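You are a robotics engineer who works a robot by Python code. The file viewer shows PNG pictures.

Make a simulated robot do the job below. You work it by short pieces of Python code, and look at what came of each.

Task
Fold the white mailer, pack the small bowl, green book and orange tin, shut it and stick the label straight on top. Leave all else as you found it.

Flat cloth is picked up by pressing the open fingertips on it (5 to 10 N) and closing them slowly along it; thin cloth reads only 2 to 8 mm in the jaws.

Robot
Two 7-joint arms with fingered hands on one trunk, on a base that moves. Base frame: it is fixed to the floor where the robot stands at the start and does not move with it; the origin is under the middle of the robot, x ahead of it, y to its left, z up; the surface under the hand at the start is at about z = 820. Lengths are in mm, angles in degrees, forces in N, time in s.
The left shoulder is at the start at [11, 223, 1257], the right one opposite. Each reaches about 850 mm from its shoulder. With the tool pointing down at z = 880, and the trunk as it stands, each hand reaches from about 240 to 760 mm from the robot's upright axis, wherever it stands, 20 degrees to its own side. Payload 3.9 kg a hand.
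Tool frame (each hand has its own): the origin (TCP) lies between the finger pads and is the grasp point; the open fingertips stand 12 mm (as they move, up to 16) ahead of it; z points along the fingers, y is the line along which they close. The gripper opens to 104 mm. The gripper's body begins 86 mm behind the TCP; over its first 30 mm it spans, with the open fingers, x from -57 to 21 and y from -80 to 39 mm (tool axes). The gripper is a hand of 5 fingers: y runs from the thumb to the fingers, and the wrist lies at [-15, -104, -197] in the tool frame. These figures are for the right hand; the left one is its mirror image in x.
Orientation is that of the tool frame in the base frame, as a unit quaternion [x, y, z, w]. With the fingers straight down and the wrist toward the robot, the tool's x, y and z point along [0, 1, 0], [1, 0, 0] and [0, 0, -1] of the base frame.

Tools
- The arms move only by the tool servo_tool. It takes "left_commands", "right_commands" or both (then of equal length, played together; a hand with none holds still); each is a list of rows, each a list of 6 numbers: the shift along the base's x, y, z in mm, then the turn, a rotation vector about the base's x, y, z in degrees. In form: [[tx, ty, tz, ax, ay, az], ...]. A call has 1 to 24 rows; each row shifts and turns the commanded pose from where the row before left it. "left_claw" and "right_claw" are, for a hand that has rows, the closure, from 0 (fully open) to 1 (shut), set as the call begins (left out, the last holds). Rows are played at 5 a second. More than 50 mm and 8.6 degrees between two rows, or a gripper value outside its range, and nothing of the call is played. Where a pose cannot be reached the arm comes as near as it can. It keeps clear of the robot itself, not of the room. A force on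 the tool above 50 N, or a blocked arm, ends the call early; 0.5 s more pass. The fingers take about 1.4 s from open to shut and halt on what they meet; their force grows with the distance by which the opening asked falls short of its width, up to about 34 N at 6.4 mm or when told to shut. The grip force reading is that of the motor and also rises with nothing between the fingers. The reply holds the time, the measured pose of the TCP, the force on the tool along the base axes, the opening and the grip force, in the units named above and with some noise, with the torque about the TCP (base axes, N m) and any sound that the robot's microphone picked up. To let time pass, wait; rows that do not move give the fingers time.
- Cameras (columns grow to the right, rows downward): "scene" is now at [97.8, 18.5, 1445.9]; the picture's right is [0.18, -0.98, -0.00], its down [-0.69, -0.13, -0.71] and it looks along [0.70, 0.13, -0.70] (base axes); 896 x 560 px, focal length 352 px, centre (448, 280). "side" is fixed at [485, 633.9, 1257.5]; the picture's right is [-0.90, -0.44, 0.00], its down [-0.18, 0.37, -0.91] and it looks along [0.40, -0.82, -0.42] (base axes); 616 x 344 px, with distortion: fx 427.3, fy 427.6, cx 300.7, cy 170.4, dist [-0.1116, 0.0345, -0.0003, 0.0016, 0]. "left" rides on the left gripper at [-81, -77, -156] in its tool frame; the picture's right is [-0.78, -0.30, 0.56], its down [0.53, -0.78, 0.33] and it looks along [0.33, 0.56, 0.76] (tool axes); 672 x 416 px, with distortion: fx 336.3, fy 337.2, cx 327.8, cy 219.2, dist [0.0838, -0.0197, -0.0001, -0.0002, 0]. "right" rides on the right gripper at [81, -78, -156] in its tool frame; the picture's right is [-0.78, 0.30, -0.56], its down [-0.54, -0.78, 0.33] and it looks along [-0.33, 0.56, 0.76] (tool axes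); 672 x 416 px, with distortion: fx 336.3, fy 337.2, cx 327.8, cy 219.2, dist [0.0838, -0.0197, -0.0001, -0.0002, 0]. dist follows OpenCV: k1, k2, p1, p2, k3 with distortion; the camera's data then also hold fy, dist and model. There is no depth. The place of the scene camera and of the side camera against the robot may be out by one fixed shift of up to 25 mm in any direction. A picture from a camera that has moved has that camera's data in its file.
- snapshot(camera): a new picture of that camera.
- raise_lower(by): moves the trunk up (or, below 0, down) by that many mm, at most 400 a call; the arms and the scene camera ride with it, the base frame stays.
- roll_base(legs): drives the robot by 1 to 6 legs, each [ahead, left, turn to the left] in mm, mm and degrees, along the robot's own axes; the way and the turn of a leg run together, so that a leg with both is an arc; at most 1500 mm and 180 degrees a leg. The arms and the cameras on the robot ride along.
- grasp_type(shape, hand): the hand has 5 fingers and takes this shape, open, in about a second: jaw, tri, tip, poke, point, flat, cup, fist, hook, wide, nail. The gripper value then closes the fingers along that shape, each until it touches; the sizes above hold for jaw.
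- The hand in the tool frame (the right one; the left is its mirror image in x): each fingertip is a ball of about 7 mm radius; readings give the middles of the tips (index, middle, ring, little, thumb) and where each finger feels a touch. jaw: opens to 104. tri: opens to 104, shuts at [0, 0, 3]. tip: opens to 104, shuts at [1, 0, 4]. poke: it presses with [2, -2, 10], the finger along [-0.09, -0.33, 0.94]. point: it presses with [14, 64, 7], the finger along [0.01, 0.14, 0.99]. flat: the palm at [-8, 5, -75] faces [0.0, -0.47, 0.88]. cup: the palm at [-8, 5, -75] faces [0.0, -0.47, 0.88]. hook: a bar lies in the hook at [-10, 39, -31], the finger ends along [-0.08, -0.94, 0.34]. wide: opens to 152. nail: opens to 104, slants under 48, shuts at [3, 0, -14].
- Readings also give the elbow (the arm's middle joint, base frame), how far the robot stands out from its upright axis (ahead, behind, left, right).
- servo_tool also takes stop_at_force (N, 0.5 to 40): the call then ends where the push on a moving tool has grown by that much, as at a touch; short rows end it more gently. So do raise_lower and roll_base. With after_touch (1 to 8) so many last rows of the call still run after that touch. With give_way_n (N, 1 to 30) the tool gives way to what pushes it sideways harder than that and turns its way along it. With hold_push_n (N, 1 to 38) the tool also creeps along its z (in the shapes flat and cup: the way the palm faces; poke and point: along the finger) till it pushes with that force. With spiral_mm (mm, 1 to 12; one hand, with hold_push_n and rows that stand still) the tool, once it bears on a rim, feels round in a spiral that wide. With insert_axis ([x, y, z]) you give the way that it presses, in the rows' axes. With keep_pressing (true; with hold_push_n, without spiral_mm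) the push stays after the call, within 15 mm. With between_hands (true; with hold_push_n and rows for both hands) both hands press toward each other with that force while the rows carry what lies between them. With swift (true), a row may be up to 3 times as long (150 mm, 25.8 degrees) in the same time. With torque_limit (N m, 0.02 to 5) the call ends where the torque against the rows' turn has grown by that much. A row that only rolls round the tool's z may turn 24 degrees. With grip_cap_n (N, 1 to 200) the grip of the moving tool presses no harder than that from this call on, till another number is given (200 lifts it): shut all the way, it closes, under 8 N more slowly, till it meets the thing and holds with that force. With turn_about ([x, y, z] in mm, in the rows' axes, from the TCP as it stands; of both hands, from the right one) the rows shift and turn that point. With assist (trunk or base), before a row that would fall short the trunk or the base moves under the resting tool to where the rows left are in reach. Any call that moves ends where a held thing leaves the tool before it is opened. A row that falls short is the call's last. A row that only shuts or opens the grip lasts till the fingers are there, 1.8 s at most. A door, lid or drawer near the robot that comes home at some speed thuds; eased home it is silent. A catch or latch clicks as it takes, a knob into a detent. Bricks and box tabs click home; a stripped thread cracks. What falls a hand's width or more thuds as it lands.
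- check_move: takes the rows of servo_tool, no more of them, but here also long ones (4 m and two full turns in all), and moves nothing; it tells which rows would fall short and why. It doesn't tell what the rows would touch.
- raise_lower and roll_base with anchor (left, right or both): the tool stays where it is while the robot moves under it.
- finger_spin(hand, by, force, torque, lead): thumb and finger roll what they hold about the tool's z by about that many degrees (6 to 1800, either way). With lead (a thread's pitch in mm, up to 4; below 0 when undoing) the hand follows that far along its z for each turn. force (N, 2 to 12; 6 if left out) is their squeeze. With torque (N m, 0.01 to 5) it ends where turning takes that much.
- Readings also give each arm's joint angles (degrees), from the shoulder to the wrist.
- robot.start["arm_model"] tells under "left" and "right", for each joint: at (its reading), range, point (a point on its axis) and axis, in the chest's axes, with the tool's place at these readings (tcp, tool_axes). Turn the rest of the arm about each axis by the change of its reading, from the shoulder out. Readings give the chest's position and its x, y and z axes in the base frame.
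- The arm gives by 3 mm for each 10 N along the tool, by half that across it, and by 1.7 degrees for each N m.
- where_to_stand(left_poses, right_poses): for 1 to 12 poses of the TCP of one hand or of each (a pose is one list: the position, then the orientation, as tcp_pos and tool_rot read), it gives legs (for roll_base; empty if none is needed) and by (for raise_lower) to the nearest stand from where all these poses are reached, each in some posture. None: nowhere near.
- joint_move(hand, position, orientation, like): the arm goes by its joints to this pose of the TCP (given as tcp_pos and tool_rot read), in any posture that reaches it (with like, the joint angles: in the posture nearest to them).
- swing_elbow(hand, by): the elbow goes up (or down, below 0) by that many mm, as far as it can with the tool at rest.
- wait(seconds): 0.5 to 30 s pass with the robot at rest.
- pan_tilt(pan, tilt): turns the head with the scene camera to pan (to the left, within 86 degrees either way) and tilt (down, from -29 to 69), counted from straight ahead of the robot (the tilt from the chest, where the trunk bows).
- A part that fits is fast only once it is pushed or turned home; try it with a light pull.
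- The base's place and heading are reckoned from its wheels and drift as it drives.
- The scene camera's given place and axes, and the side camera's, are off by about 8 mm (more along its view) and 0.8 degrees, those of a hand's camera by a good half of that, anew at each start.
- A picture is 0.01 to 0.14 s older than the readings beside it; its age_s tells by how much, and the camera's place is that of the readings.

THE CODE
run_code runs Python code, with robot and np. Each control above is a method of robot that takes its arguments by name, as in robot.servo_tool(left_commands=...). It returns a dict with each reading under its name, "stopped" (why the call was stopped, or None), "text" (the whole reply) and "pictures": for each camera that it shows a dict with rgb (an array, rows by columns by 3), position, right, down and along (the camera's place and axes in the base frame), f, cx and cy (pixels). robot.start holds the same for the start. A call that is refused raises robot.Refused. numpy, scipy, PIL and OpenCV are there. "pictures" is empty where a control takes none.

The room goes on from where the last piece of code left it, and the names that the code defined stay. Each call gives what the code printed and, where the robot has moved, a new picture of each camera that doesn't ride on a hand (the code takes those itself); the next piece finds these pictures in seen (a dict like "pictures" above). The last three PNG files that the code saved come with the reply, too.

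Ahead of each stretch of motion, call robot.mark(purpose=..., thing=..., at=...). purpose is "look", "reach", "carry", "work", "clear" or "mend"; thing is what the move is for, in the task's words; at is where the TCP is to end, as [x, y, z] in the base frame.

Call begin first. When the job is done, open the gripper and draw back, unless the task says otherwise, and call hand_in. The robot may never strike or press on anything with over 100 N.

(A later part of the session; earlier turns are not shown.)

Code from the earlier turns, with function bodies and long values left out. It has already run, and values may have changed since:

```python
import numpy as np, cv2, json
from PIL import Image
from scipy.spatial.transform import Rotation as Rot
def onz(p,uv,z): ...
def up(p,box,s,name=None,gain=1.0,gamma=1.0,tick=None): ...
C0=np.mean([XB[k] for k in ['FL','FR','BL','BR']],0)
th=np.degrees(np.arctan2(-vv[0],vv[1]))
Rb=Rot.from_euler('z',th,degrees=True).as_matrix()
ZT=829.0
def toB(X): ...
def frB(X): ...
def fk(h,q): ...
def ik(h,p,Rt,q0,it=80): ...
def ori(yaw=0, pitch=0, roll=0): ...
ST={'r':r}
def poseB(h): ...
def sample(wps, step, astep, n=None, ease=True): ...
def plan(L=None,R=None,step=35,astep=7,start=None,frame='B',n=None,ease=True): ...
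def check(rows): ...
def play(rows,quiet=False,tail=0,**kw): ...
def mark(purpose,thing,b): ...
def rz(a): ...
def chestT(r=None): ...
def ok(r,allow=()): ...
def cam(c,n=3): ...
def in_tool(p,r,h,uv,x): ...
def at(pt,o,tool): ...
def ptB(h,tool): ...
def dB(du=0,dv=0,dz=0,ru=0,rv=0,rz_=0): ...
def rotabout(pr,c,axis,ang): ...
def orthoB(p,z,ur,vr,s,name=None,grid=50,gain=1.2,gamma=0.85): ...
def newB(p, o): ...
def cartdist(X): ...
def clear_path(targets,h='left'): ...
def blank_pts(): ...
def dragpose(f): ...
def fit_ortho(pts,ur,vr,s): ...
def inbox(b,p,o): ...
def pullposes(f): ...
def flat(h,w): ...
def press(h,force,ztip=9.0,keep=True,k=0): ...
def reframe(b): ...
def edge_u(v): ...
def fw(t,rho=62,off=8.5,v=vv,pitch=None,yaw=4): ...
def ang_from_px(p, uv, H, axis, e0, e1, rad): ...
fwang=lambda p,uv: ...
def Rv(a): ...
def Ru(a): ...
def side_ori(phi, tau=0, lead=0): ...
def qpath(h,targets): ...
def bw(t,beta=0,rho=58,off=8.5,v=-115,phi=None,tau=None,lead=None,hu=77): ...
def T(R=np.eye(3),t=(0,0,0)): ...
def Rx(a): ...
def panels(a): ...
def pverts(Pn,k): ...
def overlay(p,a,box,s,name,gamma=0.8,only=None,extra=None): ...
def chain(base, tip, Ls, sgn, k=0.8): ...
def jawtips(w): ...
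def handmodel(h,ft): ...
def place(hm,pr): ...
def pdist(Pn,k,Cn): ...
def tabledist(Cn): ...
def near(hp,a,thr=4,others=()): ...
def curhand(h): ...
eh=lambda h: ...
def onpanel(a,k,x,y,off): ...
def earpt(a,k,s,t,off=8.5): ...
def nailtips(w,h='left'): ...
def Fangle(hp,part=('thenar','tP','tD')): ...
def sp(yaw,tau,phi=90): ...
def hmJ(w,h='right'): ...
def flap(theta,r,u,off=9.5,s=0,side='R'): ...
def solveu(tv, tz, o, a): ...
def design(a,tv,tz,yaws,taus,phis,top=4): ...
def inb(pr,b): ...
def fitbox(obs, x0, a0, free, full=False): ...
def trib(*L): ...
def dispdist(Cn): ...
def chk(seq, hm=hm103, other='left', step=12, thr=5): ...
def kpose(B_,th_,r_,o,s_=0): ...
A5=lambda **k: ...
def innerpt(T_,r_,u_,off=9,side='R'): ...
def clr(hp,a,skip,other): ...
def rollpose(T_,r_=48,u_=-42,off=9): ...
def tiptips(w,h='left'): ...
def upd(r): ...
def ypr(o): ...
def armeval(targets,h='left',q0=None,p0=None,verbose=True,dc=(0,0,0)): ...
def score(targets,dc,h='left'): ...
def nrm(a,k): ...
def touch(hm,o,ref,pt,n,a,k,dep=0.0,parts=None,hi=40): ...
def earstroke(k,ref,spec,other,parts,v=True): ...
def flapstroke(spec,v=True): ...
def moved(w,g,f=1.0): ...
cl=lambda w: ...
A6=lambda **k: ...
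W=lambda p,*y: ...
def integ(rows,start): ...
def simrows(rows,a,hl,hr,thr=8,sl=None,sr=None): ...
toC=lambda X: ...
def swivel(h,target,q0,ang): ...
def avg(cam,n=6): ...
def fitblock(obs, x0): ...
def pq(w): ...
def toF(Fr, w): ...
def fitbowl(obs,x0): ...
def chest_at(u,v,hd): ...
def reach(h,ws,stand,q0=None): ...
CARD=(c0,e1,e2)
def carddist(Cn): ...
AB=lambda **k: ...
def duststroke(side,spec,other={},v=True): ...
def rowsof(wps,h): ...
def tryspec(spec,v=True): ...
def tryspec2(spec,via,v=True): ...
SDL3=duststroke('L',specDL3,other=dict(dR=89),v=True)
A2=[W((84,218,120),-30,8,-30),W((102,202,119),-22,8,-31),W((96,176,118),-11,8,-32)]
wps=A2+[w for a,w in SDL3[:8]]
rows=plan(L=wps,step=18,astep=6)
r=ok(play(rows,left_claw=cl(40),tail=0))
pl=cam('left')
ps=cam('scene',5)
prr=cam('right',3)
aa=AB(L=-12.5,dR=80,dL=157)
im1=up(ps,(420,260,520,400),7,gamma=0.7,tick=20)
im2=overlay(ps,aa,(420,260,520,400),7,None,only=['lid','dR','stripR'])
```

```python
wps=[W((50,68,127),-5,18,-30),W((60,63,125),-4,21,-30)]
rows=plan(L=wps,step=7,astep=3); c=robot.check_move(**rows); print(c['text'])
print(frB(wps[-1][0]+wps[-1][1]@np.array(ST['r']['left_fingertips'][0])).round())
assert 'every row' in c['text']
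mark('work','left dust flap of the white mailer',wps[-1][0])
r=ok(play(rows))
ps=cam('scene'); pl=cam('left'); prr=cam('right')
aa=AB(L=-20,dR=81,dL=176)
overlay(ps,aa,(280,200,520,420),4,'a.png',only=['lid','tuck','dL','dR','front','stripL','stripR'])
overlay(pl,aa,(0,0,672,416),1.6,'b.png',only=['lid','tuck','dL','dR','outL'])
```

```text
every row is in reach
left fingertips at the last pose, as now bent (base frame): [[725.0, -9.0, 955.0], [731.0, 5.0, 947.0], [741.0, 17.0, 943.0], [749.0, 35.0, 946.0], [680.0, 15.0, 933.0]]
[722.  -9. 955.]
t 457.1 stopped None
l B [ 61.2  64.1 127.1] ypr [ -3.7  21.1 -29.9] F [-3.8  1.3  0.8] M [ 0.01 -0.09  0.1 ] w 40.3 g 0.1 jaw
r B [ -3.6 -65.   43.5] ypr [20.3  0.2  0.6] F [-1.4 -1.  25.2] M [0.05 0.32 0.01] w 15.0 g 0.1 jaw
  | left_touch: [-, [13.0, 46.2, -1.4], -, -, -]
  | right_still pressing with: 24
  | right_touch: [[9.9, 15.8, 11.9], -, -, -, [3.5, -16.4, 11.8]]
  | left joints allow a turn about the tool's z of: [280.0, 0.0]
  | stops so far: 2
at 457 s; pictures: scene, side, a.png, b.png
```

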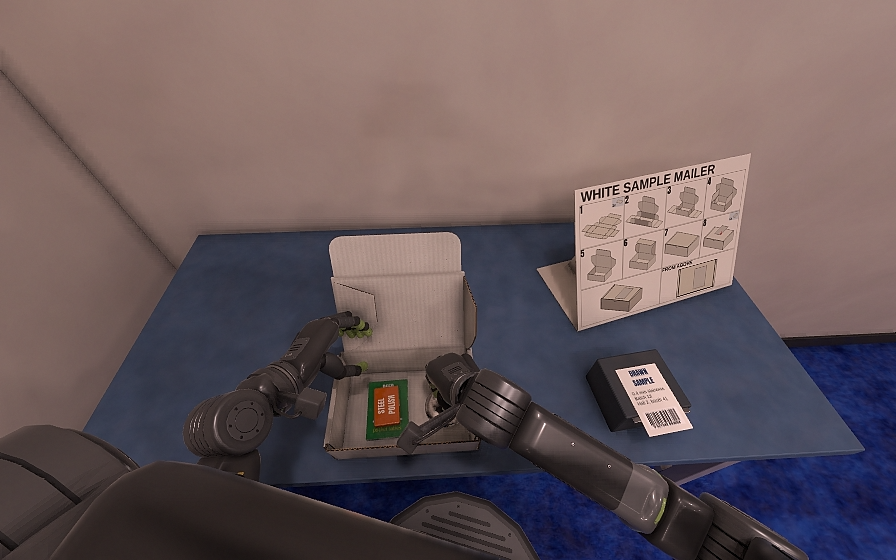

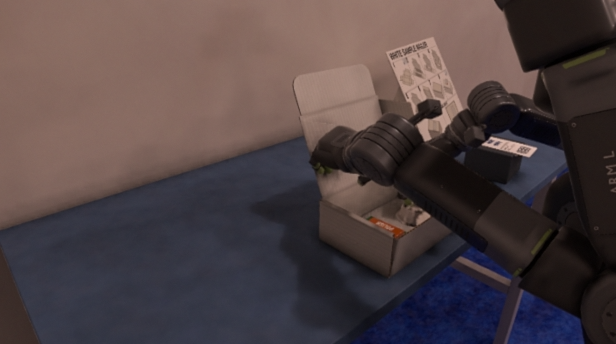

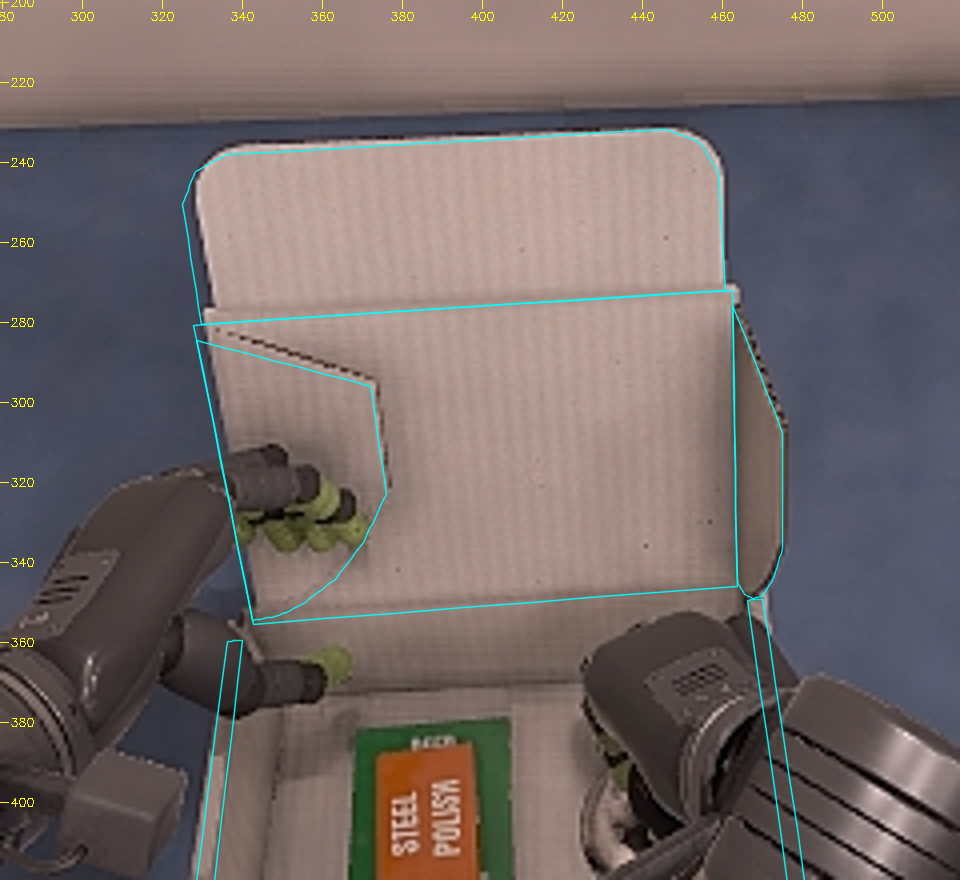

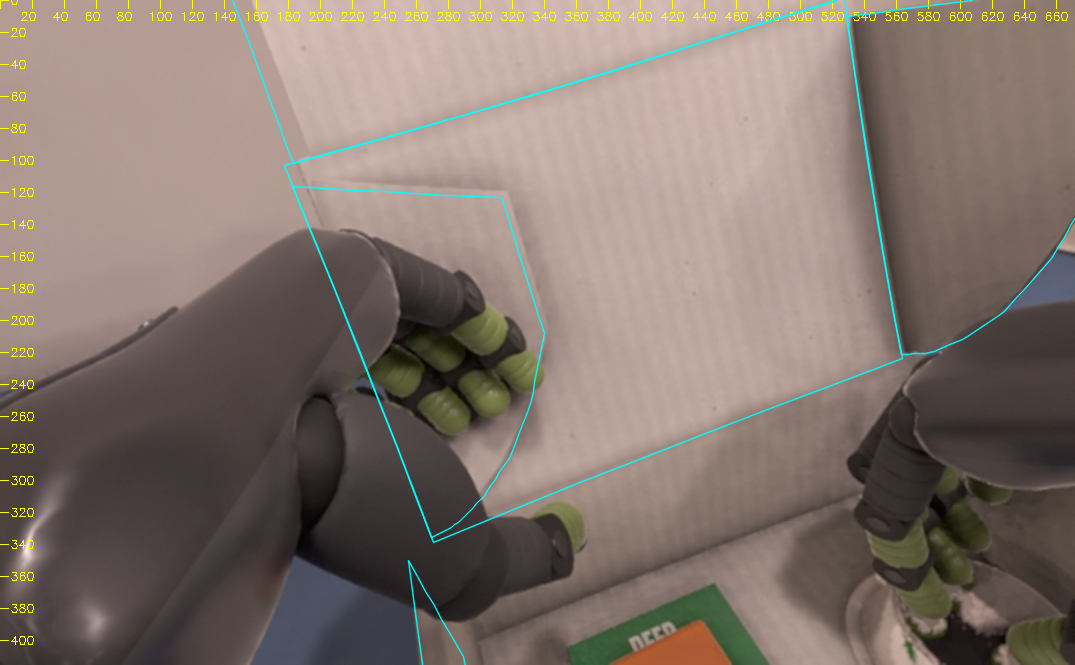

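```python
ps=cam('scene',5); pl=cam('left',3); pd=cam('side',4)
up(ps,(310,220,500,470),4.4,'a.png',gamma=0.75,tick=20)
up(pl,(80,0,600,300),2.4,'b.png',gain=1.0,gamma=1.6,tick=20)
up(pd,(270,40,470,290),4.2,'c.png',gamma=0.7,tick=20);
```

```text
at 457 s; pictures: a.png, b.png, c.png
```

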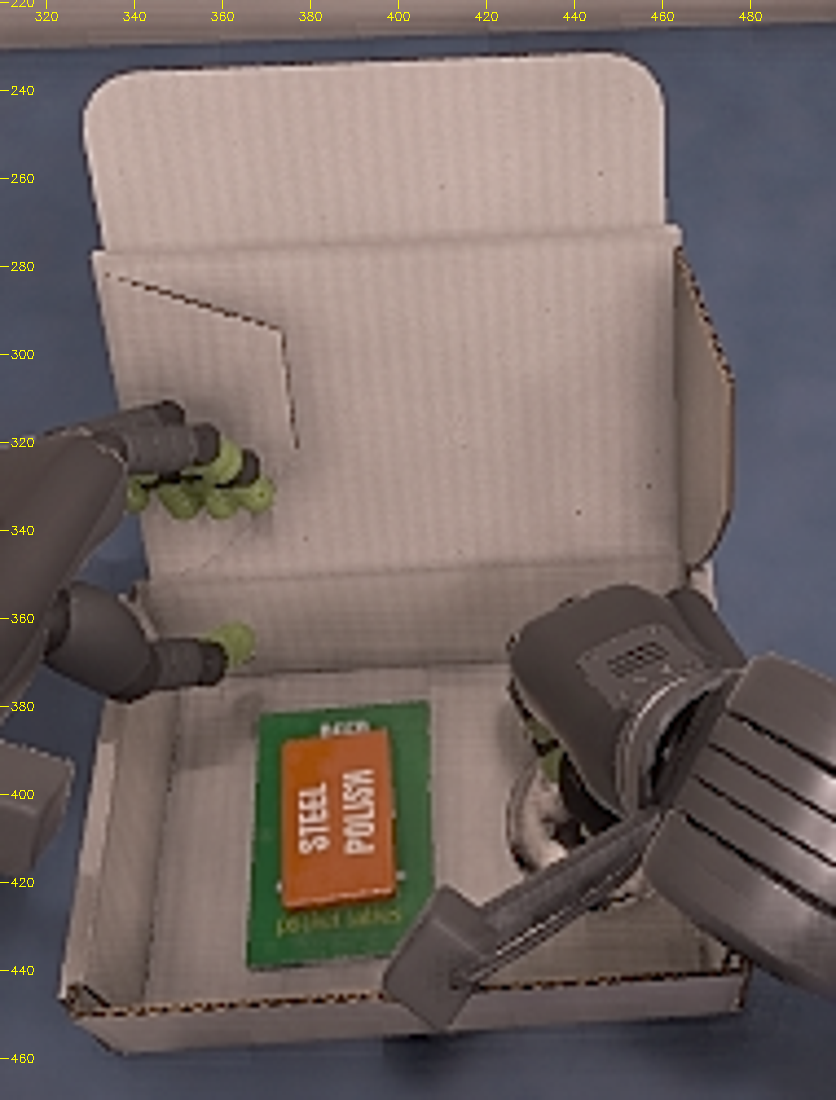

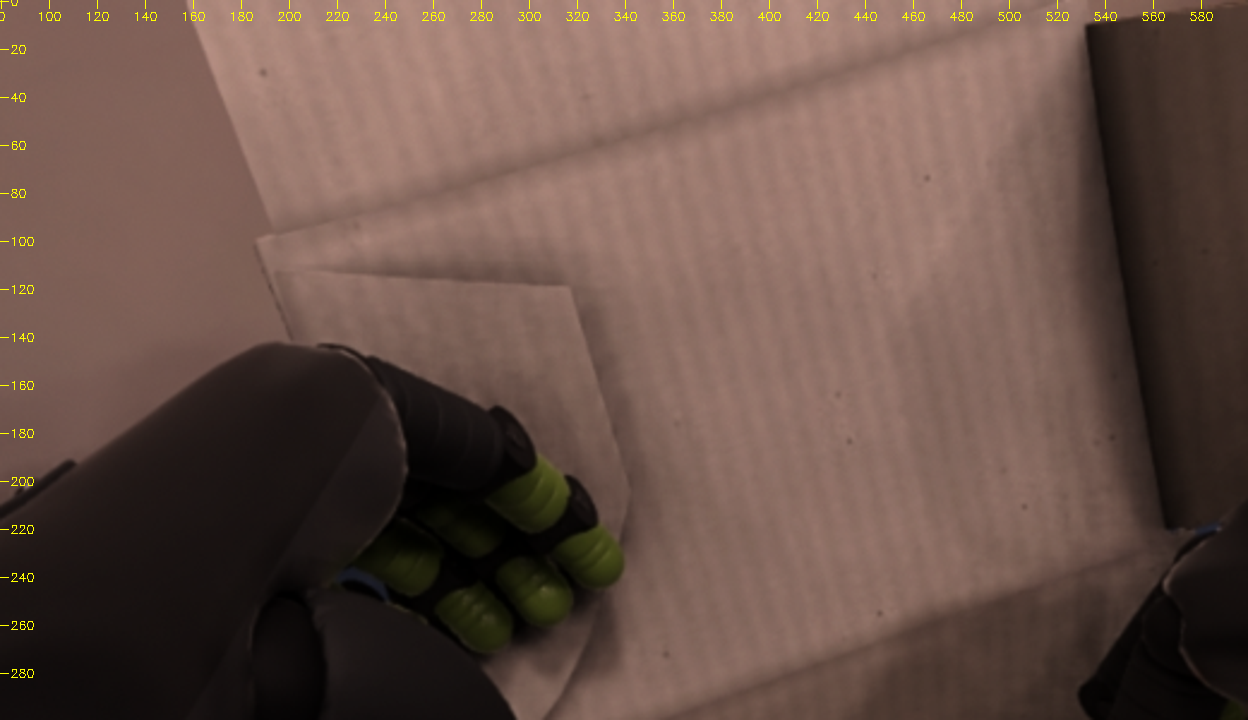

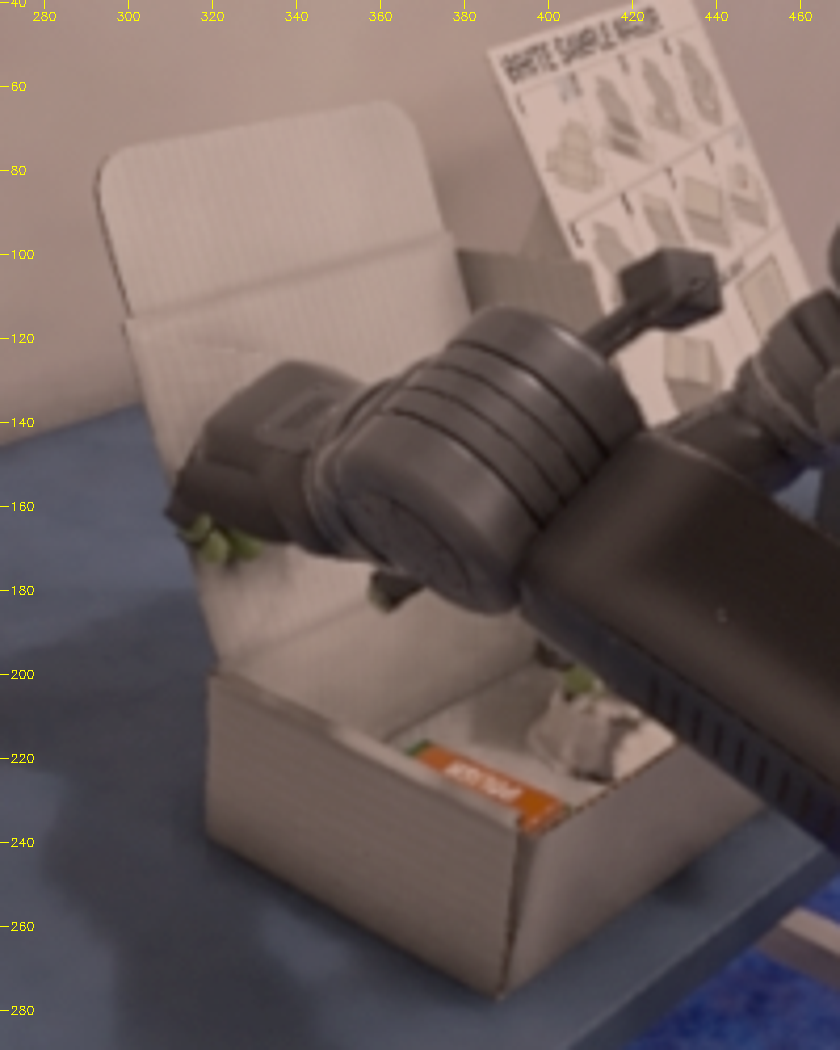

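```python
obs=[(ps,(310,220,500,470),4.4,[('lid',150,-110,680,226),('lid',150,110,93,252),('dL',68,-119,282,330),('dL',68,-66,297,448),('dR',68,119,735,385),('front',0,-118,122,1052),('front',77,-118,68,1012),('front',0,118,738,1008),('front',77,118,745,970),('lid',0,110,148,580)]),
     (pl,(80,0,600,300),2.4,[('lid',150,110,255,239),('dL',68,-119,570,287),('dL',68,-66,629,492),('dR',0,143,1085,27),('dR',0,2,1165,527)]),
     (pd,(270,40,470,290),4.2,[('lid',150,110,125,320),('lid',150,-110,453,232),('outL',0,-78.5,208,835),('outL',0,78.5,497,998),('outL',78,78.5,520,828),('outL',78,-78.5,210,675)])]
z,a=fitbox(obs,[0,0,0],AB(L=-20,dR=81,dL=174),['L','dL','dR'],full=True)
z,a=fitbox(obs[:2],[0,0,0],AB(L=-20,dR=81,dL=174),['L','dL','dR'],full=True)
```

```text
pose [ 3.2  0.4 -1.8  1.2  1.2 -0. ] {'L': -19.1, 'dL': 171.5, 'dR': 80.4} rms 1.22 max 3.3
pose [ 3.5  0.3 -1.7  0.3  0.5 -0. ] {'L': -20.0, 'dL': 171.9, 'dR': 80.4} rms 0.58 max 1.4
at 457 s; pictures: none, as the robot has not moved
```

```python
for L_ in (-7,0,5,10,15): print(L_,near(curhand('right'),AB(L=L_,dR=89),thr=6))
RET=[W((42,82,128),-8,15,-30),W((26,103,129),-12,11,-30),W((20,126,128),-14,10,-30),W((24,150,128),-15,9,-32),W((36,172,132),-16,8,-35)]
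rows=plan(L=RET,step=20,astep=6); print(len(rows['left_commands'])); check(rows); armeval(RET);
```

```text
-7 dR:{lP: 3, palm: -1}
0 dR:{lP: 1, palm: -5}
5 dR:{lP: 1, palm: -9}
10 dR:{lP: 1, palm: -10}
15 dR:{lP: 1, palm: -14}
8
CHECK: every row is in reach
left fingertips at the last pose, as now bent (base frame): [[731.0, 96.0, 954.0], [739.0, 108.0, 944.0], [749.0, 120.0, 938.0], [762.0, 135.0, 939.0], [689.0, 132.0, 944.0]]
[ 42.  82. 128.] [ -8.  15. -30.] q [ -25.  -11.   35.  140. -130.   72.  167.] err 0.0 cart 57 elbow [323. 211. 980.] J6 [ 608.  194. 1079.]
[ 26. 103. 129.] [-12.  11. -30.] q [ -24.   -7.   40.  139. -125.   80.  167.] err 0.0 cart 54 elbow [339. 228. 975.] J6 [ 619.  220. 1090.]
[ 20. 126. 128.] [-14.  10. -30.] q [ -24.   -5.   45.  137. -119.   84.  165.] err 0.0 cart 46 elbow [349. 242. 975.] J6 [ 628.  244. 1091.]
[ 24. 150. 128.] [-15.   9. -32.] q [ -23.   -0.   49.  133. -113.   87.  165.] err 0.0 cart 45 elbow [369. 260. 973.] J6 [ 648.  270. 1089.]
[ 36. 172. 132.] [-16.   8. -35.] q [ -21.    6.   51.  127. -108.   89.  167.] err 0.0 cart 33 elbow [397. 279. 972.] J6 [ 677.  293. 1089.]
at 457 s; pictures: scene, side
```

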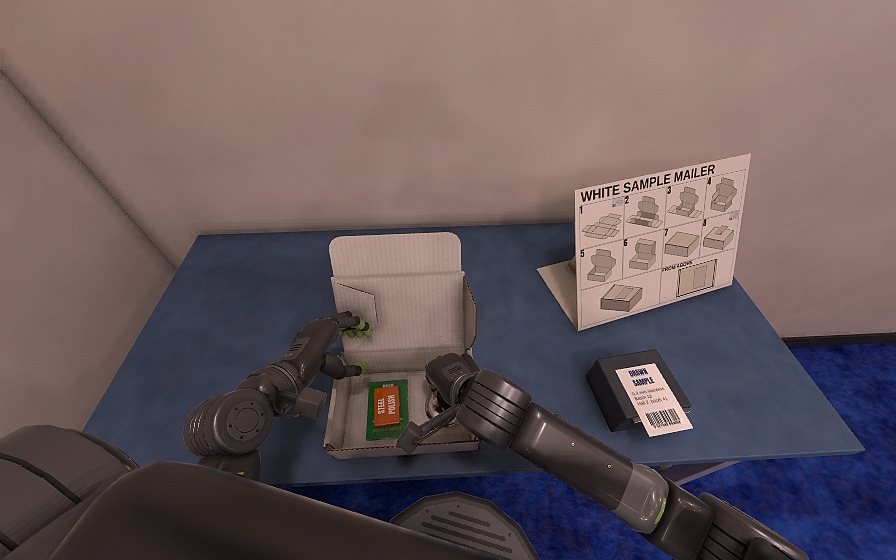

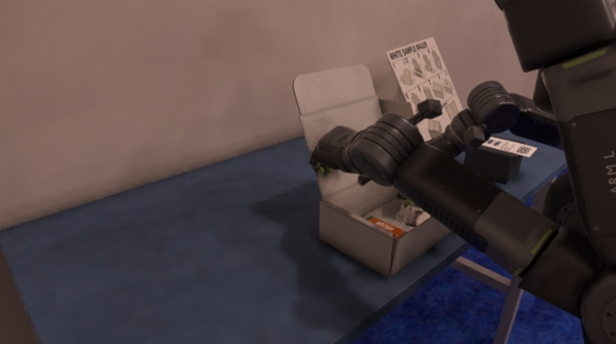

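```python
RET=[W((42,82,128),-7,15,-30),W((26,103,129),-10,11,-30),W((20,126,128),-12,10,-30),W((24,150,128),-11,9,-31),W((32,170,132),-10,9,-32)]
rows=plan(L=RET,step=20,astep=6); c=robot.check_move(**rows); print(c['text'][:100]); assert 'every row' in c['text']
mark('clear','left dust flap of the white mailer',RET[-1][0])
r=ok(play(rows))
print(r['left_joint angles'],r['left_elbow'],cartdist(np.array(r['left_elbow']))-88)
ps=cam('scene',4); pl=cam('left'); pd=cam('side')
up(ps,(290,220,500,470),4.4,'a.png',gamma=0.75,tick=20)
aa=AB(L=-10,dR=80,dL=80)
overlay(pl,aa,(0,0,672,416),1.6,'b.png',only=['lid','tuck','dL','dR','outL'])
```

```text
every row is in reach
left fingertips at the last pose, as now bent (base frame): [[729.0, 98.0, 954
t 459.3 stopped None
l B [ 33.9 169.2 130.5] ypr [-10.2   9.  -32.3] F [ 0.   0.2 -0.3] M [ 0.01 -0.01  0.03] w 40.6 g 0.1 jaw
r B [ -4.  -64.3  43.4] ypr [20.3 -0.1  0.6] F [ 1.2  0.6 22.7] M [-0.02  0.31 -0.04] w 16.9 g 0.0 jaw
  | right_still pressing with: 24
  | right_touch: [[10.6, 16.3, 11.9], [-7.0, 12.5, 11.8], -, -, [4.1, -18.5, 11.8]]
  | left joints allow a turn about the tool's z of: [280.0, 0.0]
  | stops so far: 2
[-30.6, 6.6, 47.1, 132.6, -110.1, 75.2, 171.5] [369.3, 311.5, 994.8] [20.04930897]
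at 459 s; pictures: scene, side, a.png, b.png
```

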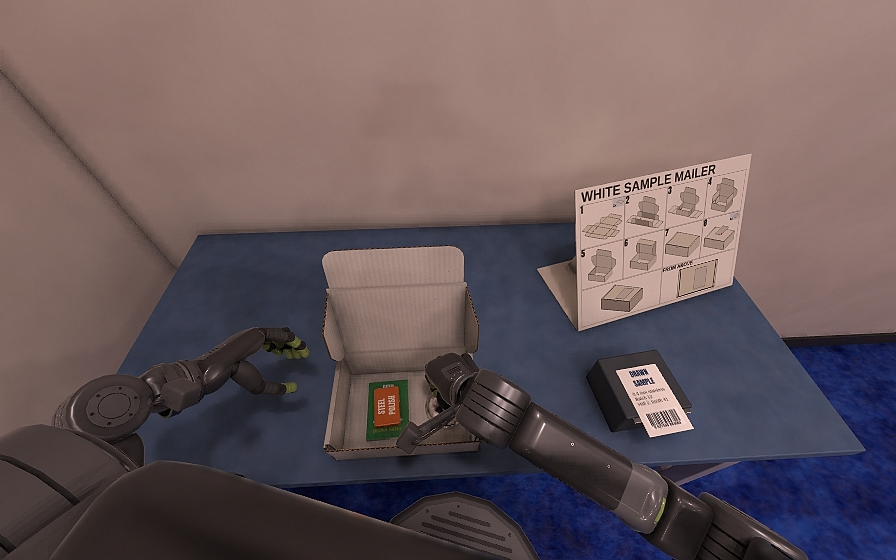

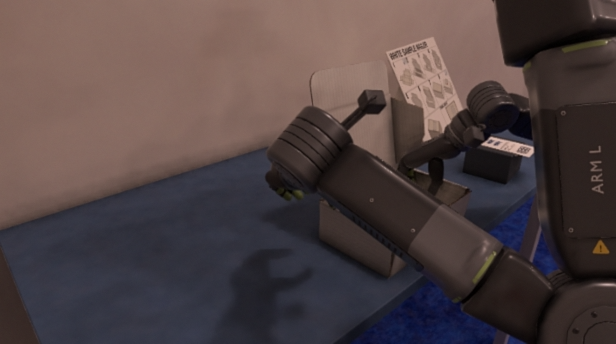

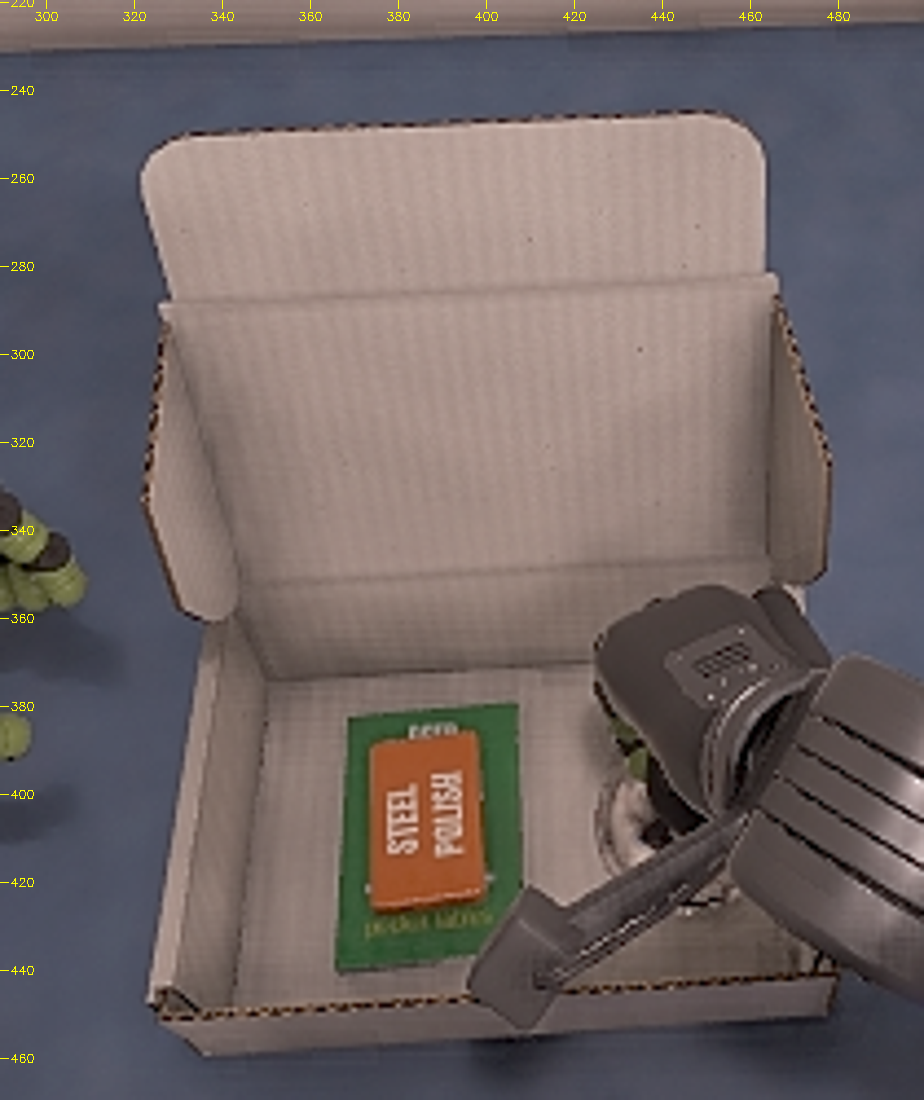

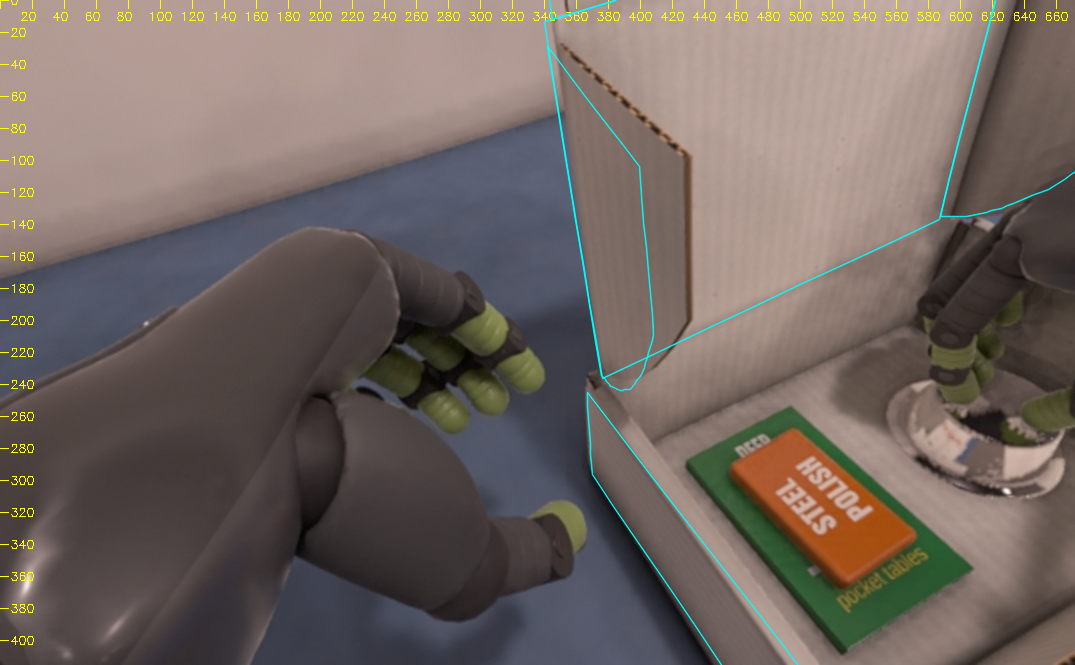

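```python
obs=[(ps,(290,220,500,470),4.4,[('lid',150,-110,777,274),('lid',150,110,160,305),('dL',68,-119,145,498),('dL',68,-66,180,607),('dR',68,119,831,462),('dR',68,66,826,572),('front',0,-118,208,1055),('front',77,-118,158,1018),('front',0,118,828,1013),('front',77,118,836,973),('base',77,112,275,680)][:10]),
     (pl,(0,0,672,416),1.6,[('dL',68,-119,689,156),('dL',68,-66,690,320),('dL',0,-143,561,44),('outL',78,-78.5,589,388)])]
z,a=fitbox(obs,[3,0,-1.8],AB(L=-8,dR=81,dL=86),['L','dL','dR'])
print(ST['r']['text'])
```

```text
pose [ 2.5 -0.4 -1. ] {'L': -7.9, 'dL': 91.4, 'dR': 81.2} rms 1.37 max 3.8
time: 459.3
left_tcp_pos: [707.8, 117.2, 950.7]
left_tool_rot: [0.832, 0.475, -0.199, 0.208]
left_contact_force: [0.1, 0.2, -0.3]
left_moment: [0.01, -0.01, 0.03]
left_gripper_width: 40.6
left_grip_force: 0.1
left_shape: jaw
left_fingertips: [[-6.3, 27.4, 3.8], [11.0, 26.8, 3.7], [27.2, 28.2, 0.5], [43.3, 29.8, -12.1], [-0.3, -28.0, 2.3]]
left_joint angles: [-30.6, 6.6, 47.1, 132.6, -110.1, 75.2, 171.5]
left_elbow: [369.3, 311.5, 994.8]
right_tcp_pos: [600.6, -93.6, 863.6]
right_tool_rot: [0.691, 0.723, 0.003, -0.004]
right_contact_force: [1.3, 0.2, 22.7]
right_still pressing with: 24
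right_moment: [0.08, 0.3, -0.04]
right_gripper_width: 16.9
right_grip_force: 0.0
right_shape: jaw
right_fingertips: [[6.2, 15.3, 4.5], [-11.6, 14.7, 3.9], [-27.3, 15.6, -0.1], [-42.2, 16.7, -11.6], [0.5, -14.8, 3.0]]
right_touch: [[10.6, 16.3, 11.9], [-7.0, 12.5, 11.8], -, -, [4.1, -18.5, 11.8]]
right_joint angles: [24.8, 11.4, -71.1, 111.7, 6.5, -77.3, 37.6]
right_elbow: [269.2, -301.9, 988.8]
left joints allow a turn about the tool's z of: [280.0, 0.0]
trunk travel left (down, up): [-394.0, -3.0]
robot x, y, heading: [312.1, -1.8, -37.6]
stands out: [352.0, 300.0, 486.0, 335.0]
chest position: [288.3, 25.7, 1279.4]
chest axes: [[0.7944, -0.6074, 0.0023], [0.6074, 0.7944, -0.0007], [-0.0014, 0.002, 1.0]]
head pan, tilt: [15.0, 50.0]
stops so far: 2
at 459 s; pictures: none, as the robot has not moved
```

```python
r=ST['r']; print('card',toB(CARD[0]).round(),(Rb.T@CARD[1]).round(),(Rb.T@CARD[2]).round())
print('support corner',toB(onz(ps,[(537,267)],ZT)).round(), 'card bl',toB(onz(ps,[(578,330)],ZT)).round(),'br',toB(onz(ps,[(732,285)],ZT)).round())
c,A=chestT()
for h in ('left','right'):
    x,R,pts,axs=fk(h,np.array(r[h+'_joint angles'])); Wp=toB(pts@A.T+c); print(h,Wp.round(),np.linalg.norm(np.diff(Wp[[1,3,5]],axis=0),axis=1))
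print('axis',toB([312.1,-1.8,ZT]),'heading',-37.6-th)
for w in (104,85,40,0):
    hm=hmJ(min(w,103.6)); print(w,[(n,hm[0][i].round().tolist()) for i,n in enumerate(hm[2]) if n in('mP','mM','mD','tP','tD','thenar') and (i==0 or hm[2][i-1]!=n)])
```

```text
card [ 143. -369.    0.] [  94. -422.    0.] [125.  41. 285.]
support corner [[ 336. -329.    0.]] card bl [[ 145. -370.    0.]] br [[ 237. -785.    0.]]
left [[-249.   87.  460.]
 [-226.  152.  460.]
 [-269.  179.  375.]
 [-352.  252.  173.]
 [-259.  278.  194.]
 [ -71.  311.  272.]
 [ -38.  281.  240.]] [328.21409494 302.97163892]
right [[-353. -203.  460.]
 [-376. -268.  460.]
 [-344. -300.  373.]
 [-257. -360.  169.]
 [-198. -282.  180.]
 [ -96. -114.  242.]
 [ -65. -102.  198.]] [328.24259353 303.06846473]
axis [-306.7600862   -64.71748096    0.        ] heading -19.86432612141978
104 [('mP', [-11.0, 25.0, -85.0]), ('mM', [-11.0, 48.0, -40.0]), ('mD', [-11.0, 56.0, -14.0]), ('thenar', [0.0, -30.0, -102.0]), ('tP', [0.0, -48.0, -59.0]), ('tD', [0.0, -58.0, -23.0])]
85 [('mP', [-11.0, 25.0, -85.0]), ('mM', [-11.0, 50.0, -41.0]), ('mD', [-11.0, 53.0, -14.0]), ('thenar', [0.0, -30.0, -102.0]), ('tP', [0.0, -49.0, -59.0]), ('tD', [0.0, -55.0, -22.0])]
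40 [('mP', [-11.0, 25.0, -85.0]), ('mM', [-11.0, 43.0, -38.0]), ('mD', [-11.0, 38.0, -11.0]), ('thenar', [0.0, -30.0, -102.0]), ('tP', [0.0, -41.0, -56.0]), ('tD', [0.0, -40.0, -19.0])]
0 [('mP', [-11.0, 25.0, -85.0]), ('mM', [-11.0, 30.0, -35.0]), ('mD', [-11.0, 20.0, -10.0]), ('thenar', [0.0, -30.0, -102.0]), ('tP', [0.0, -28.0, -55.0]), ('tD', [0.0, -20.0, -19.0])]
at 459 s; pictures: none, as the robot has not moved
```

```python
reframe((2.5,-0.4,-1.2)); F5=(C0[0],C0[1],ZT,th)
Ry=lambda p:Rot.from_euler('Y',-p,degrees=True).as_matrix()
def AL(phi,**k): return AB(**dict(dict(L=phi+3.9,dL=91,dR=95),**k))
HG=panels(AB())['lid'][0][:3,3]; print('hinge',HG)
def lidpt(phi,t,s,v): f=np.radians(phi); return np.array([HG[0]-t*np.sin(f)-s*np.cos(f),v,HG[2]+t*np.cos(f)-s*np.sin(f)])
WG=88; hRg=hmJ(WG); TRg=jawtips(WG); hL104=hmJ(103.6,'left'); TL104=jawtips(103.6)*[-1,1,1]; hR104=hmJ(103.6); TR104=jawtips(103.6)
def corner(phi,t=104,yaw0=52,beta=42,dv=0,ds=0):
    o=Ry(phi)@ori(yaw0,0,beta); d=ori(yaw0,0,beta)@(TRg[4]-TRg[0]); s=-d[0]-8.5
    p=lidpt(phi,t,s+ds,-110-1.2-8+s*np.sin(np.radians(9))+dv); return at(p,o,TRg[4]),s
def standT(st):
    c,A=chestT(); r=ST['r']; x,y,hd=r['robot x, y, heading']; Rr=rz(st[2]+th-hd); q=frB([st[0],st[1],0]); return Rr@(c-[x,y,0])+[q[0],q[1],0],Rr@A
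def armst(targets,h,st,q0,p0,st0=None,v=True):
    q=np.array(q0,float); prev=(frB(p0[0]),Rb@p0[1])
    for k,(p,o) in enumerate(targets):
        worst=1e9; emax=0; S=sample([prev,(frB(p),Rb@o)],30,7,n=10 if (st0 is not None and k==0) else None)[1:]
        for i,(pp,R) in enumerate(S):
            s_=st if st0 is None or k else np.array(st0)+(np.array(st)-st0)*(i+1)/len(S); c,A=standT(s_)
            q,e,pts=ik(h,A.T@(pp-c),A.T@R,q,it=14); Wp=pts@A.T+c
            worst=min(worst,cartdist(Wp[3])[0]-88,cartdist(Wp[5])[0]-75,cartdist(np.linspace(Wp[3],Wp[5],8)).min()-55); emax=max(emax,e)
        prev=(frB(p),Rb@o); Wb=toB(Wp)
        if v: print(np.round(p),ypr(o),'q',q.round(),'err %.0f'%emax,'cart %.0f'%worst if h=='left' else '','el',Wb[3].round(),'J6',Wb[5].round(),'axis %.0f'%np.hypot(*(Wb[5,:2]-st[:2])))
    return q
oH=ori(2,0,-34); mid=(TL104[0]+TL104[4])/2
HOLD=at((-6,118,87.5),oH,mid); print('L hold',HOLD[0].round(),(TL104@oH.T+HOLD[0]).round(1).tolist())
for phi in (-12,10,30,50,70,88): print(phi,'L:',near(place(hL104,HOLD),AL(phi),thr=6))
for phi in (-12,10,30,50):
    w,s=corner(phi); hp=place(hRg,w); print(phi,w[0].round(),ypr(w[1]),'s %.0f'%s,(TRg@w[1].T+w[0])[[0,4]].round().tolist(),near(hp,AL(phi,dR=99),thr=8),'card %.0f'%(carddist(hp[0])-hp[1]).min())
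r=ST['r']; x,y,hd=r['robot x, y, heading']; S0=np.r_[toB([x,y,ZT])[:2],hd-th]; print('now',S0.round(1))
```

```text
hinge [82.30519267  0.         78.81937375]
L hold [ -6. 122.  88.] [[52.6, 117.3, 88.8], [53.1, 130.8, 78.4], [52.5, 147.2, 72.2], [49.7, 170.1, 79.6], [-64.6, 118.7, 86.2]]
-12 L: eFL:{tD: 0} eBL:{iD: 4, mD: 5} dL:{iD: 4} outL:{iD: 2, mD: 2, tD: -1} stripL:{iD: 2, mD: 2, tD: -2} inL:{iD: 2, tD: 0}
10 L: eFL:{tD: 0} eBL:{iD: 4, mD: 5} dL:{iD: 0} outL:{iD: 2, mD: 2, tD: -1} stripL:{iD: 2, mD: 2, tD: -2} inL:{iD: 2, tD: 0}
30 L: eFL:{tD: 0} eBL:{iD: 4, mD: 5} dL:{iD: 0} outL:{iD: 2, mD: 2, tD: -1} stripL:{iD: 2, mD: 2, tD: -2} inL:{iD: 2, tD: 0}
50 L: eFL:{tD: 0} eBL:{iD: 4, mD: 5} lid:{iD: 6} dL:{iD: -1} outL:{iD: 2, mD: 2, tD: -1} stripL:{iD: 2, mD: 2, tD: -2} inL:{iD: 2, tD: 0}
70 L: eFL:{tD: 0} eBL:{iD: 4, mD: 5} lid:{iD: -1} dL:{iD: -1} outL:{iD: 2, mD: 2, tD: -1} stripL:{iD: 2, mD: 2, tD: -2} inL:{iD: 2, tD: 0}
88 L: eFL:{tD: 0} eBL:{iD: 4, mD: 5} lid:{iD: 3, tD: 0} dL:{iD: 3, tD: 1} tuck:{tD: 3} outL:{iD: 2, mD: 2, tD: -1} stripL:{iD: 2, mD: 2, tD: -2} inL:{iD: 2, tD: 0}
-12 [ 87. -72. 186.] [53. -7. 52.] s 50 [[113.0, -28.0, 182.0], [55.0, -111.0, 191.0]] lid:{iD: 0} dR:{tD: 0} card 72
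10 [ 47. -72. 180.] [52.  6. 34.] s 50 [[72.0, -28.0, 186.0], [15.0, -111.0, 173.0]] lid:{iD: 1} dR:{tD: 0} card 152
30 [ 15. -72. 162.] [56. 18. 18.] s 50 [[36.0, -28.0, 176.0], [-13.0, -111.0, 144.0]] lid:{iD: 1} dR:{tD: 0} card 219
50 [-10. -72. 133.] [63. 28. -1.] s 50 [[6.0, -28.0, 154.0], [-30.0, -111.0, 107.0]] lid:{iD: 0} dR:{tD: 0} card 266
now [-307.8  -70.8  -18.7]
at 459 s; pictures: none, as the robot has not moved
```

```python
oH=ori(2.5,0,-22); HOLD=at((-4,119,87.5),oH,mid); print('L hold',HOLD[0].round(),(TL104@oH.T+HOLD[0]).round(1).tolist())
for phi in (-12,30,50,60,70,88): print(phi,'L:',near(place(hL104,HOLD),AL(phi),thr=3))
def tuckpt(phi,T,r,off=9.2,v=-45):
    f=np.radians(phi); g=np.radians(phi+T); e=lidpt(phi,150,0,v); return e+r*np.array([-np.sin(g),0,np.cos(g)])+off*np.array([np.cos(g),0,np.sin(g)])
def anvilT(phi,E=(-85.2,78.2)):
    e=lidpt(phi,150,0,0); d=np.array([E[0]-e[0],E[1]-e[2]]); return np.degrees(np.arctan2(-d[0],d[1]))%360-phi-np.degrees(np.arcsin(1.2/np.hypot(*d))),np.hypot(*d)
for phi in (89.5,88,86,84,80,76,72,68,65): print(phi,np.round(anvilT(phi),1))
CS=[(89.3,0,48,-2),(87.5,20,46,14),(85,41,45,28),(80,62,45,38),(75,73,45,42),(70,80,45,42),(64,86,45,40),(62,93,45,39),(62,102,45,38),(66,101,45,38)]
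STC=[]
for phi,T_,yw,pt in CS:
    r_=62-8*np.radians(phi+T_-90); w=at(tuckpt(phi,T_,r_),ori(yw,pt,0),TRg[4]); a=AL(phi,T=T_); STC.append((a,w))
    print(phi,T_,'r %.0f'%r_,'thumb',tuckpt(phi,T_,r_).round(),'tip',tuckpt(phi,T_,71,0).round(),w[0].round(),near(place(hRg,w),a,thr=10,others=[place(hL104,HOLD)]))
qL=ST['r']['left_joint angles']; qR=ST['r']['right_joint angles']
for st in [(-450,-120,-3),(-460,-130,-8),(-450,-140,0)]:
    print('STAND',st); st=np.array(st,float)
    armst([poseB('left'),(HOLD[0]+[0,8,25],HOLD[1]),HOLD],'left',st,qL,poseB('left'),st0=S0)
    armst([W((-35,-170,165),45,0,25),corner(-12)[0],corner(20)[0],corner(50)[0],STC[0][1],STC[3][1],STC[-1][1]],'right',st,qR,poseB('right'),st0=S0)
```

```text
L hold [ -4. 123.  89.] [[54.6, 118.6, 88.2], [54.9, 134.0, 80.9], [54.1, 151.2, 78.2], [51.2, 172.2, 90.2], [-62.6, 119.4, 86.8]]
-12 L: eFL:{tD: 1} outL:{iD: 1, tD: -1} stripL:{iD: 1, tD: -1} inL:{iD: 2, tD: 1}
30 L: eFL:{tD: 1} dL:{iD: 1} outL:{iD: 1, tD: -1} stripL:{iD: 1, tD: -1} inL:{iD: 2, tD: 1}
50 L: eFL:{tD: 1} dL:{iD: 1} outL:{iD: 1, tD: -1} stripL:{iD: 1, tD: -1} inL:{iD: 2, tD: 1}
60 L: eFL:{tD: 1} lid:{iD: 2} dL:{iD: 1} outL:{iD: 1, tD: -1} stripL:{iD: 1, tD: -1} inL:{iD: 2, tD: 1}
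70 L: eFL:{tD: 1} lid:{iD: 1} dL:{iD: 1} outL:{iD: 1, tD: -1} stripL:{iD: 1, tD: -1} inL:{iD: 2, tD: 1}
88 L: eFL:{tD: 1} lid:{tD: 1} dL:{tD: 1} outL:{iD: 1, tD: -1} stripL:{iD: 1, tD: -1} inL:{iD: 2, tD: 1}
89.5 [ 2.9 17.6]
88 [16.7 18.5]
86 [32.5 21. ]
84 [44.8 24.5]
80 [61.4 33.2]
76 [71.6 42.9]
72 [78.8 53.1]
68 [84.3 63.5]
65 [87.8 71.4]
89.3 0 r 62 thumb [-130.  -45.   91.] tip [-139.  -45.   82.] [-95.  -7.  91.] lid:{iD: -3, mD: -3, rD: 1} tuck:{iD: -2, mD: 7, tD: 0}
87.5 20 r 60 thumb [-127.  -45.   76.] tip [-135.  -45.   64.] [-93. -10.  91.] lid:{iD: 7, mD: 7} tuck:{iD: 7, tD: 0}
85 41 r 57 thumb [-119.  -45.   66.] tip [-125.  -45.   50.] [-87. -14.  92.] tuck:{tD: 0}
80 62 r 55 thumb [-106.  -45.   67.] tip [-109.  -45.   49.] [-79. -17. 101.] tuck:{tD: 0}
75 73 r 54 thumb [-99. -45.  77.] tip [-100.  -45.   57.] [-73. -19. 113.] front:{tD: 6} tuck:{tD: 0}
70 80 r 54 thumb [-93. -45.  88.] tip [-94. -45.  69.] [-67. -19. 124.] front:{tD: 5} tuck:{tD: 0}
64 86 r 54 thumb [-87. -45. 103.] tip [-88. -45.  83.] [-60. -18. 137.] tuck:{tD: 0}
62 93 r 53 thumb [-81. -45. 105.] tip [-80. -45.  85.] [-54. -18. 139.] tuck:{tD: 0}
62 102 r 52 thumb [-73. -45. 102.] tip [-70. -45.  81.] [-46. -17. 135.] tuck:{tD: 0}
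66 101 r 51 thumb [-75. -45.  92.] tip [-71. -45.  71.] [-48. -17. 125.] front:{tD: 8} tuck:{tD: 0}
STAND (-450, -120, -3)
[ 28. 170. 130.] [ -9.   9. -32.] q [  15.   12.   29.   97. -128.   88.  164.] err 1 cart 22 el [-331.  181.  157.] J6 [-80. 307. 271.] axis 565
[ -4. 131. 114.] [  2.  -0. -22.] q [  13.   -5.   27.  114. -160.   94.  171.] err 0 cart 57 el [-345.   86.  145.] J6 [-112.  214.  291.] axis 475
[ -4. 123.  89.] [  2.  -0. -22.] q [  11.   -6.   27.  111. -160.   89.  170.] err 0 cart 108 el [-358.   79.  142.] J6 [-112.  206.  266.] axis 470
[ -35. -170.  165.] [45. -0. 25.] q [ 45.  33. -50. 100.  76. -67.   8.] err 0  el [-258. -512.  270.] J6 [ -40. -312.  337.] axis 453
[ 87. -72. 186.] [53. -7. 52.] q [ 69.  -4. -49.  20.  99. -83. -22.] err 18  el [-146. -313.  359.] J6 [ 145. -244.  312.] axis 608
[ 30. -72. 172.] [54. 12. 26.] q [ 51.  17. -52.  78.  84. -59. -13.] err 1  el [-206. -428.  271.] J6 [  29. -242.  317.] axis 494
[-10. -72. 133.] [63. 28. -1.] q [ 36.  26. -56. 100.  59. -36. -18.] err 0  el [-277. -472.  223.] J6 [ -83. -242.  258.] axis 387
[-95.  -7.  91.] [48. -2.  0.] q [ 37.   6. -65. 102.  25. -78.  22.] err 0  el [-255. -359.  203.] J6 [-149.  -89.  292.] axis 302
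[-79. -17. 101.] [45. 38.  0.] q [ 15.  19. -60. 109.  -9. -29.  33.] err 0  el [-368. -430.  159.] J6 [-212. -172.  192.] axis 243
[-48. -17. 125.] [45. 38.  0.] q [ 22.  19. -60. 108.  -3. -31.  33.] err 0  el [-332. -431.  173.] J6 [-181. -172.  216.] axis 274
STAND (-460, -130, -8)
[ 28. 170. 130.] [ -9.   9. -32.] q [  12.   15.   34.   98. -126.   88.  164.] err 0 cart 22 el [-330.  180.  156.] J6 [-80. 307. 271.] axis 579
[ -4. 131. 114.] [  2.  -0. -22.] q [  12.   -2.   33.  115. -157.   94.  171.] err 0 cart 58 el [-342.   84.  143.] J6 [-112.  214.  291.] axis 489
[ -4. 123.  89.] [  2.  -0. -22.] q [  10.   -4.   33.  112. -158.   90.  169.] err 0 cart 114 el [-354.   74.  140.] J6 [-112.  206.  266.] axis 484
[ -35. -170.  165.] [45. -0. 25.] q [ 49.  25. -53.  93.  76. -68.   4.] err 0  el [-269. -499.  269.] J6 [ -40. -312.  337.] axis 458
[ 87. -72. 186.] [53. -7. 52.] q [ 75. -15. -49.   3.  99. -84. -30.] err 44  el [-171. -284.  392.] J6 [ 119. -246.  313.] axis 591
[ 30. -72. 172.] [54. 12. 26.] q [ 55.   9. -55.  68.  86. -59. -18.] err 31  el [-219. -413.  282.] J6 [  29. -242.  317.] axis 501
[-10. -72. 133.] [63. 28. -1.] q [ 40.  19. -60.  93.  64. -36. -23.] err 0  el [-289. -463.  227.] J6 [ -83. -242.  258.] axis 393
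[-95.  -7.  91.] [48. -2.  0.] q [ 41.   1. -69.  95.  28. -74.  21.] err 0  el [-265. -360.  219.] J6 [-149.  -89.  292.] axis 313
[-79. -17. 101.] [45. 38.  0.] q [ 20.  15. -64. 104.  -5. -28.  31.] err 0  el [-375. -426.  163.] J6 [-212. -172.  192.] axis 251
[-48. -17. 125.] [45. 38.  0.] q [ 27.  14. -65. 102.   1. -29.  31.] err 0  el [-340. -427.  178.] J6 [-181. -172.  216.] axis 282
STAND (-450, -140, 0)
[ 28. 170. 130.] [ -9.   9. -32.] q [  18.   14.   25.   92. -126.   87.  163.] err 1 cart 23 el [-333.  179.  165.] J6 [-80. 307. 271.] axis 580
[ -4. 131. 114.] [  2.  -0. -22.] q [  15.   -2.   25.  110. -157.   93.  171.] err 0 cart 58 el [-346.   86.  148.] J6 [-112.  214.  291.] axis 489
[ -4. 123.  89.] [  2.  -0. -22.] q [  13.   -4.   25.  108. -158.   89.  169.] err 0 cart 109 el [-358.   78.  144.] J6 [-112.  206.  266.] axis 484
[ -35. -170.  165.] [45. -0. 25.] q [ 43.  34. -49. 102.  73. -66.  12.] err 0  el [-244. -526.  267.] J6 [ -40. -312.  337.] axis 445
[ 87. -72. 186.] [53. -7. 52.] q [ 75. -10. -46.   3. 100. -83. -31.] err 15  el [-133. -285.  393.] J6 [ 156. -237.  316.] axis 614
[ 30. -72. 172.] [54. 12. 26.] q [ 169.  -22.  -44.    3.   98. -114. -171.] err 1318  el [-405. -219.  756.] J6 [-350. -107. 1032.] axis 106
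[-10. -72. 133.] [63. 28. -1.] q [ 169.  -22.  -63.    3.   79. -107. -171.] err 1370  el [-400. -215.  753.] J6 [-346. -104. 1030.] axis 110
[-95.  -7.  91.] [48. -2.  0.] q [ 169.  -22.  -69.    3.   73.  -95. -171.] err 1422  el [-398. -214.  753.] J6 [-344. -104. 1030.] axis 112
[-79. -17. 101.] [45. 38.  0.] q [ 169.  -22.  -41.    3.  100.  -90. -171.] err 1484  el [-406. -219.  756.] J6 [-350. -108. 1033.] axis 105
[-48. -17. 125.] [45. 38.  0.] q [ 169.  -22.  -61.    3.   81. -107. -171.] err 1362  el [-401. -215.  754.] J6 [-346. -105. 1031.] axis 110
at 459 s; pictures: none, as the robot has not moved
```

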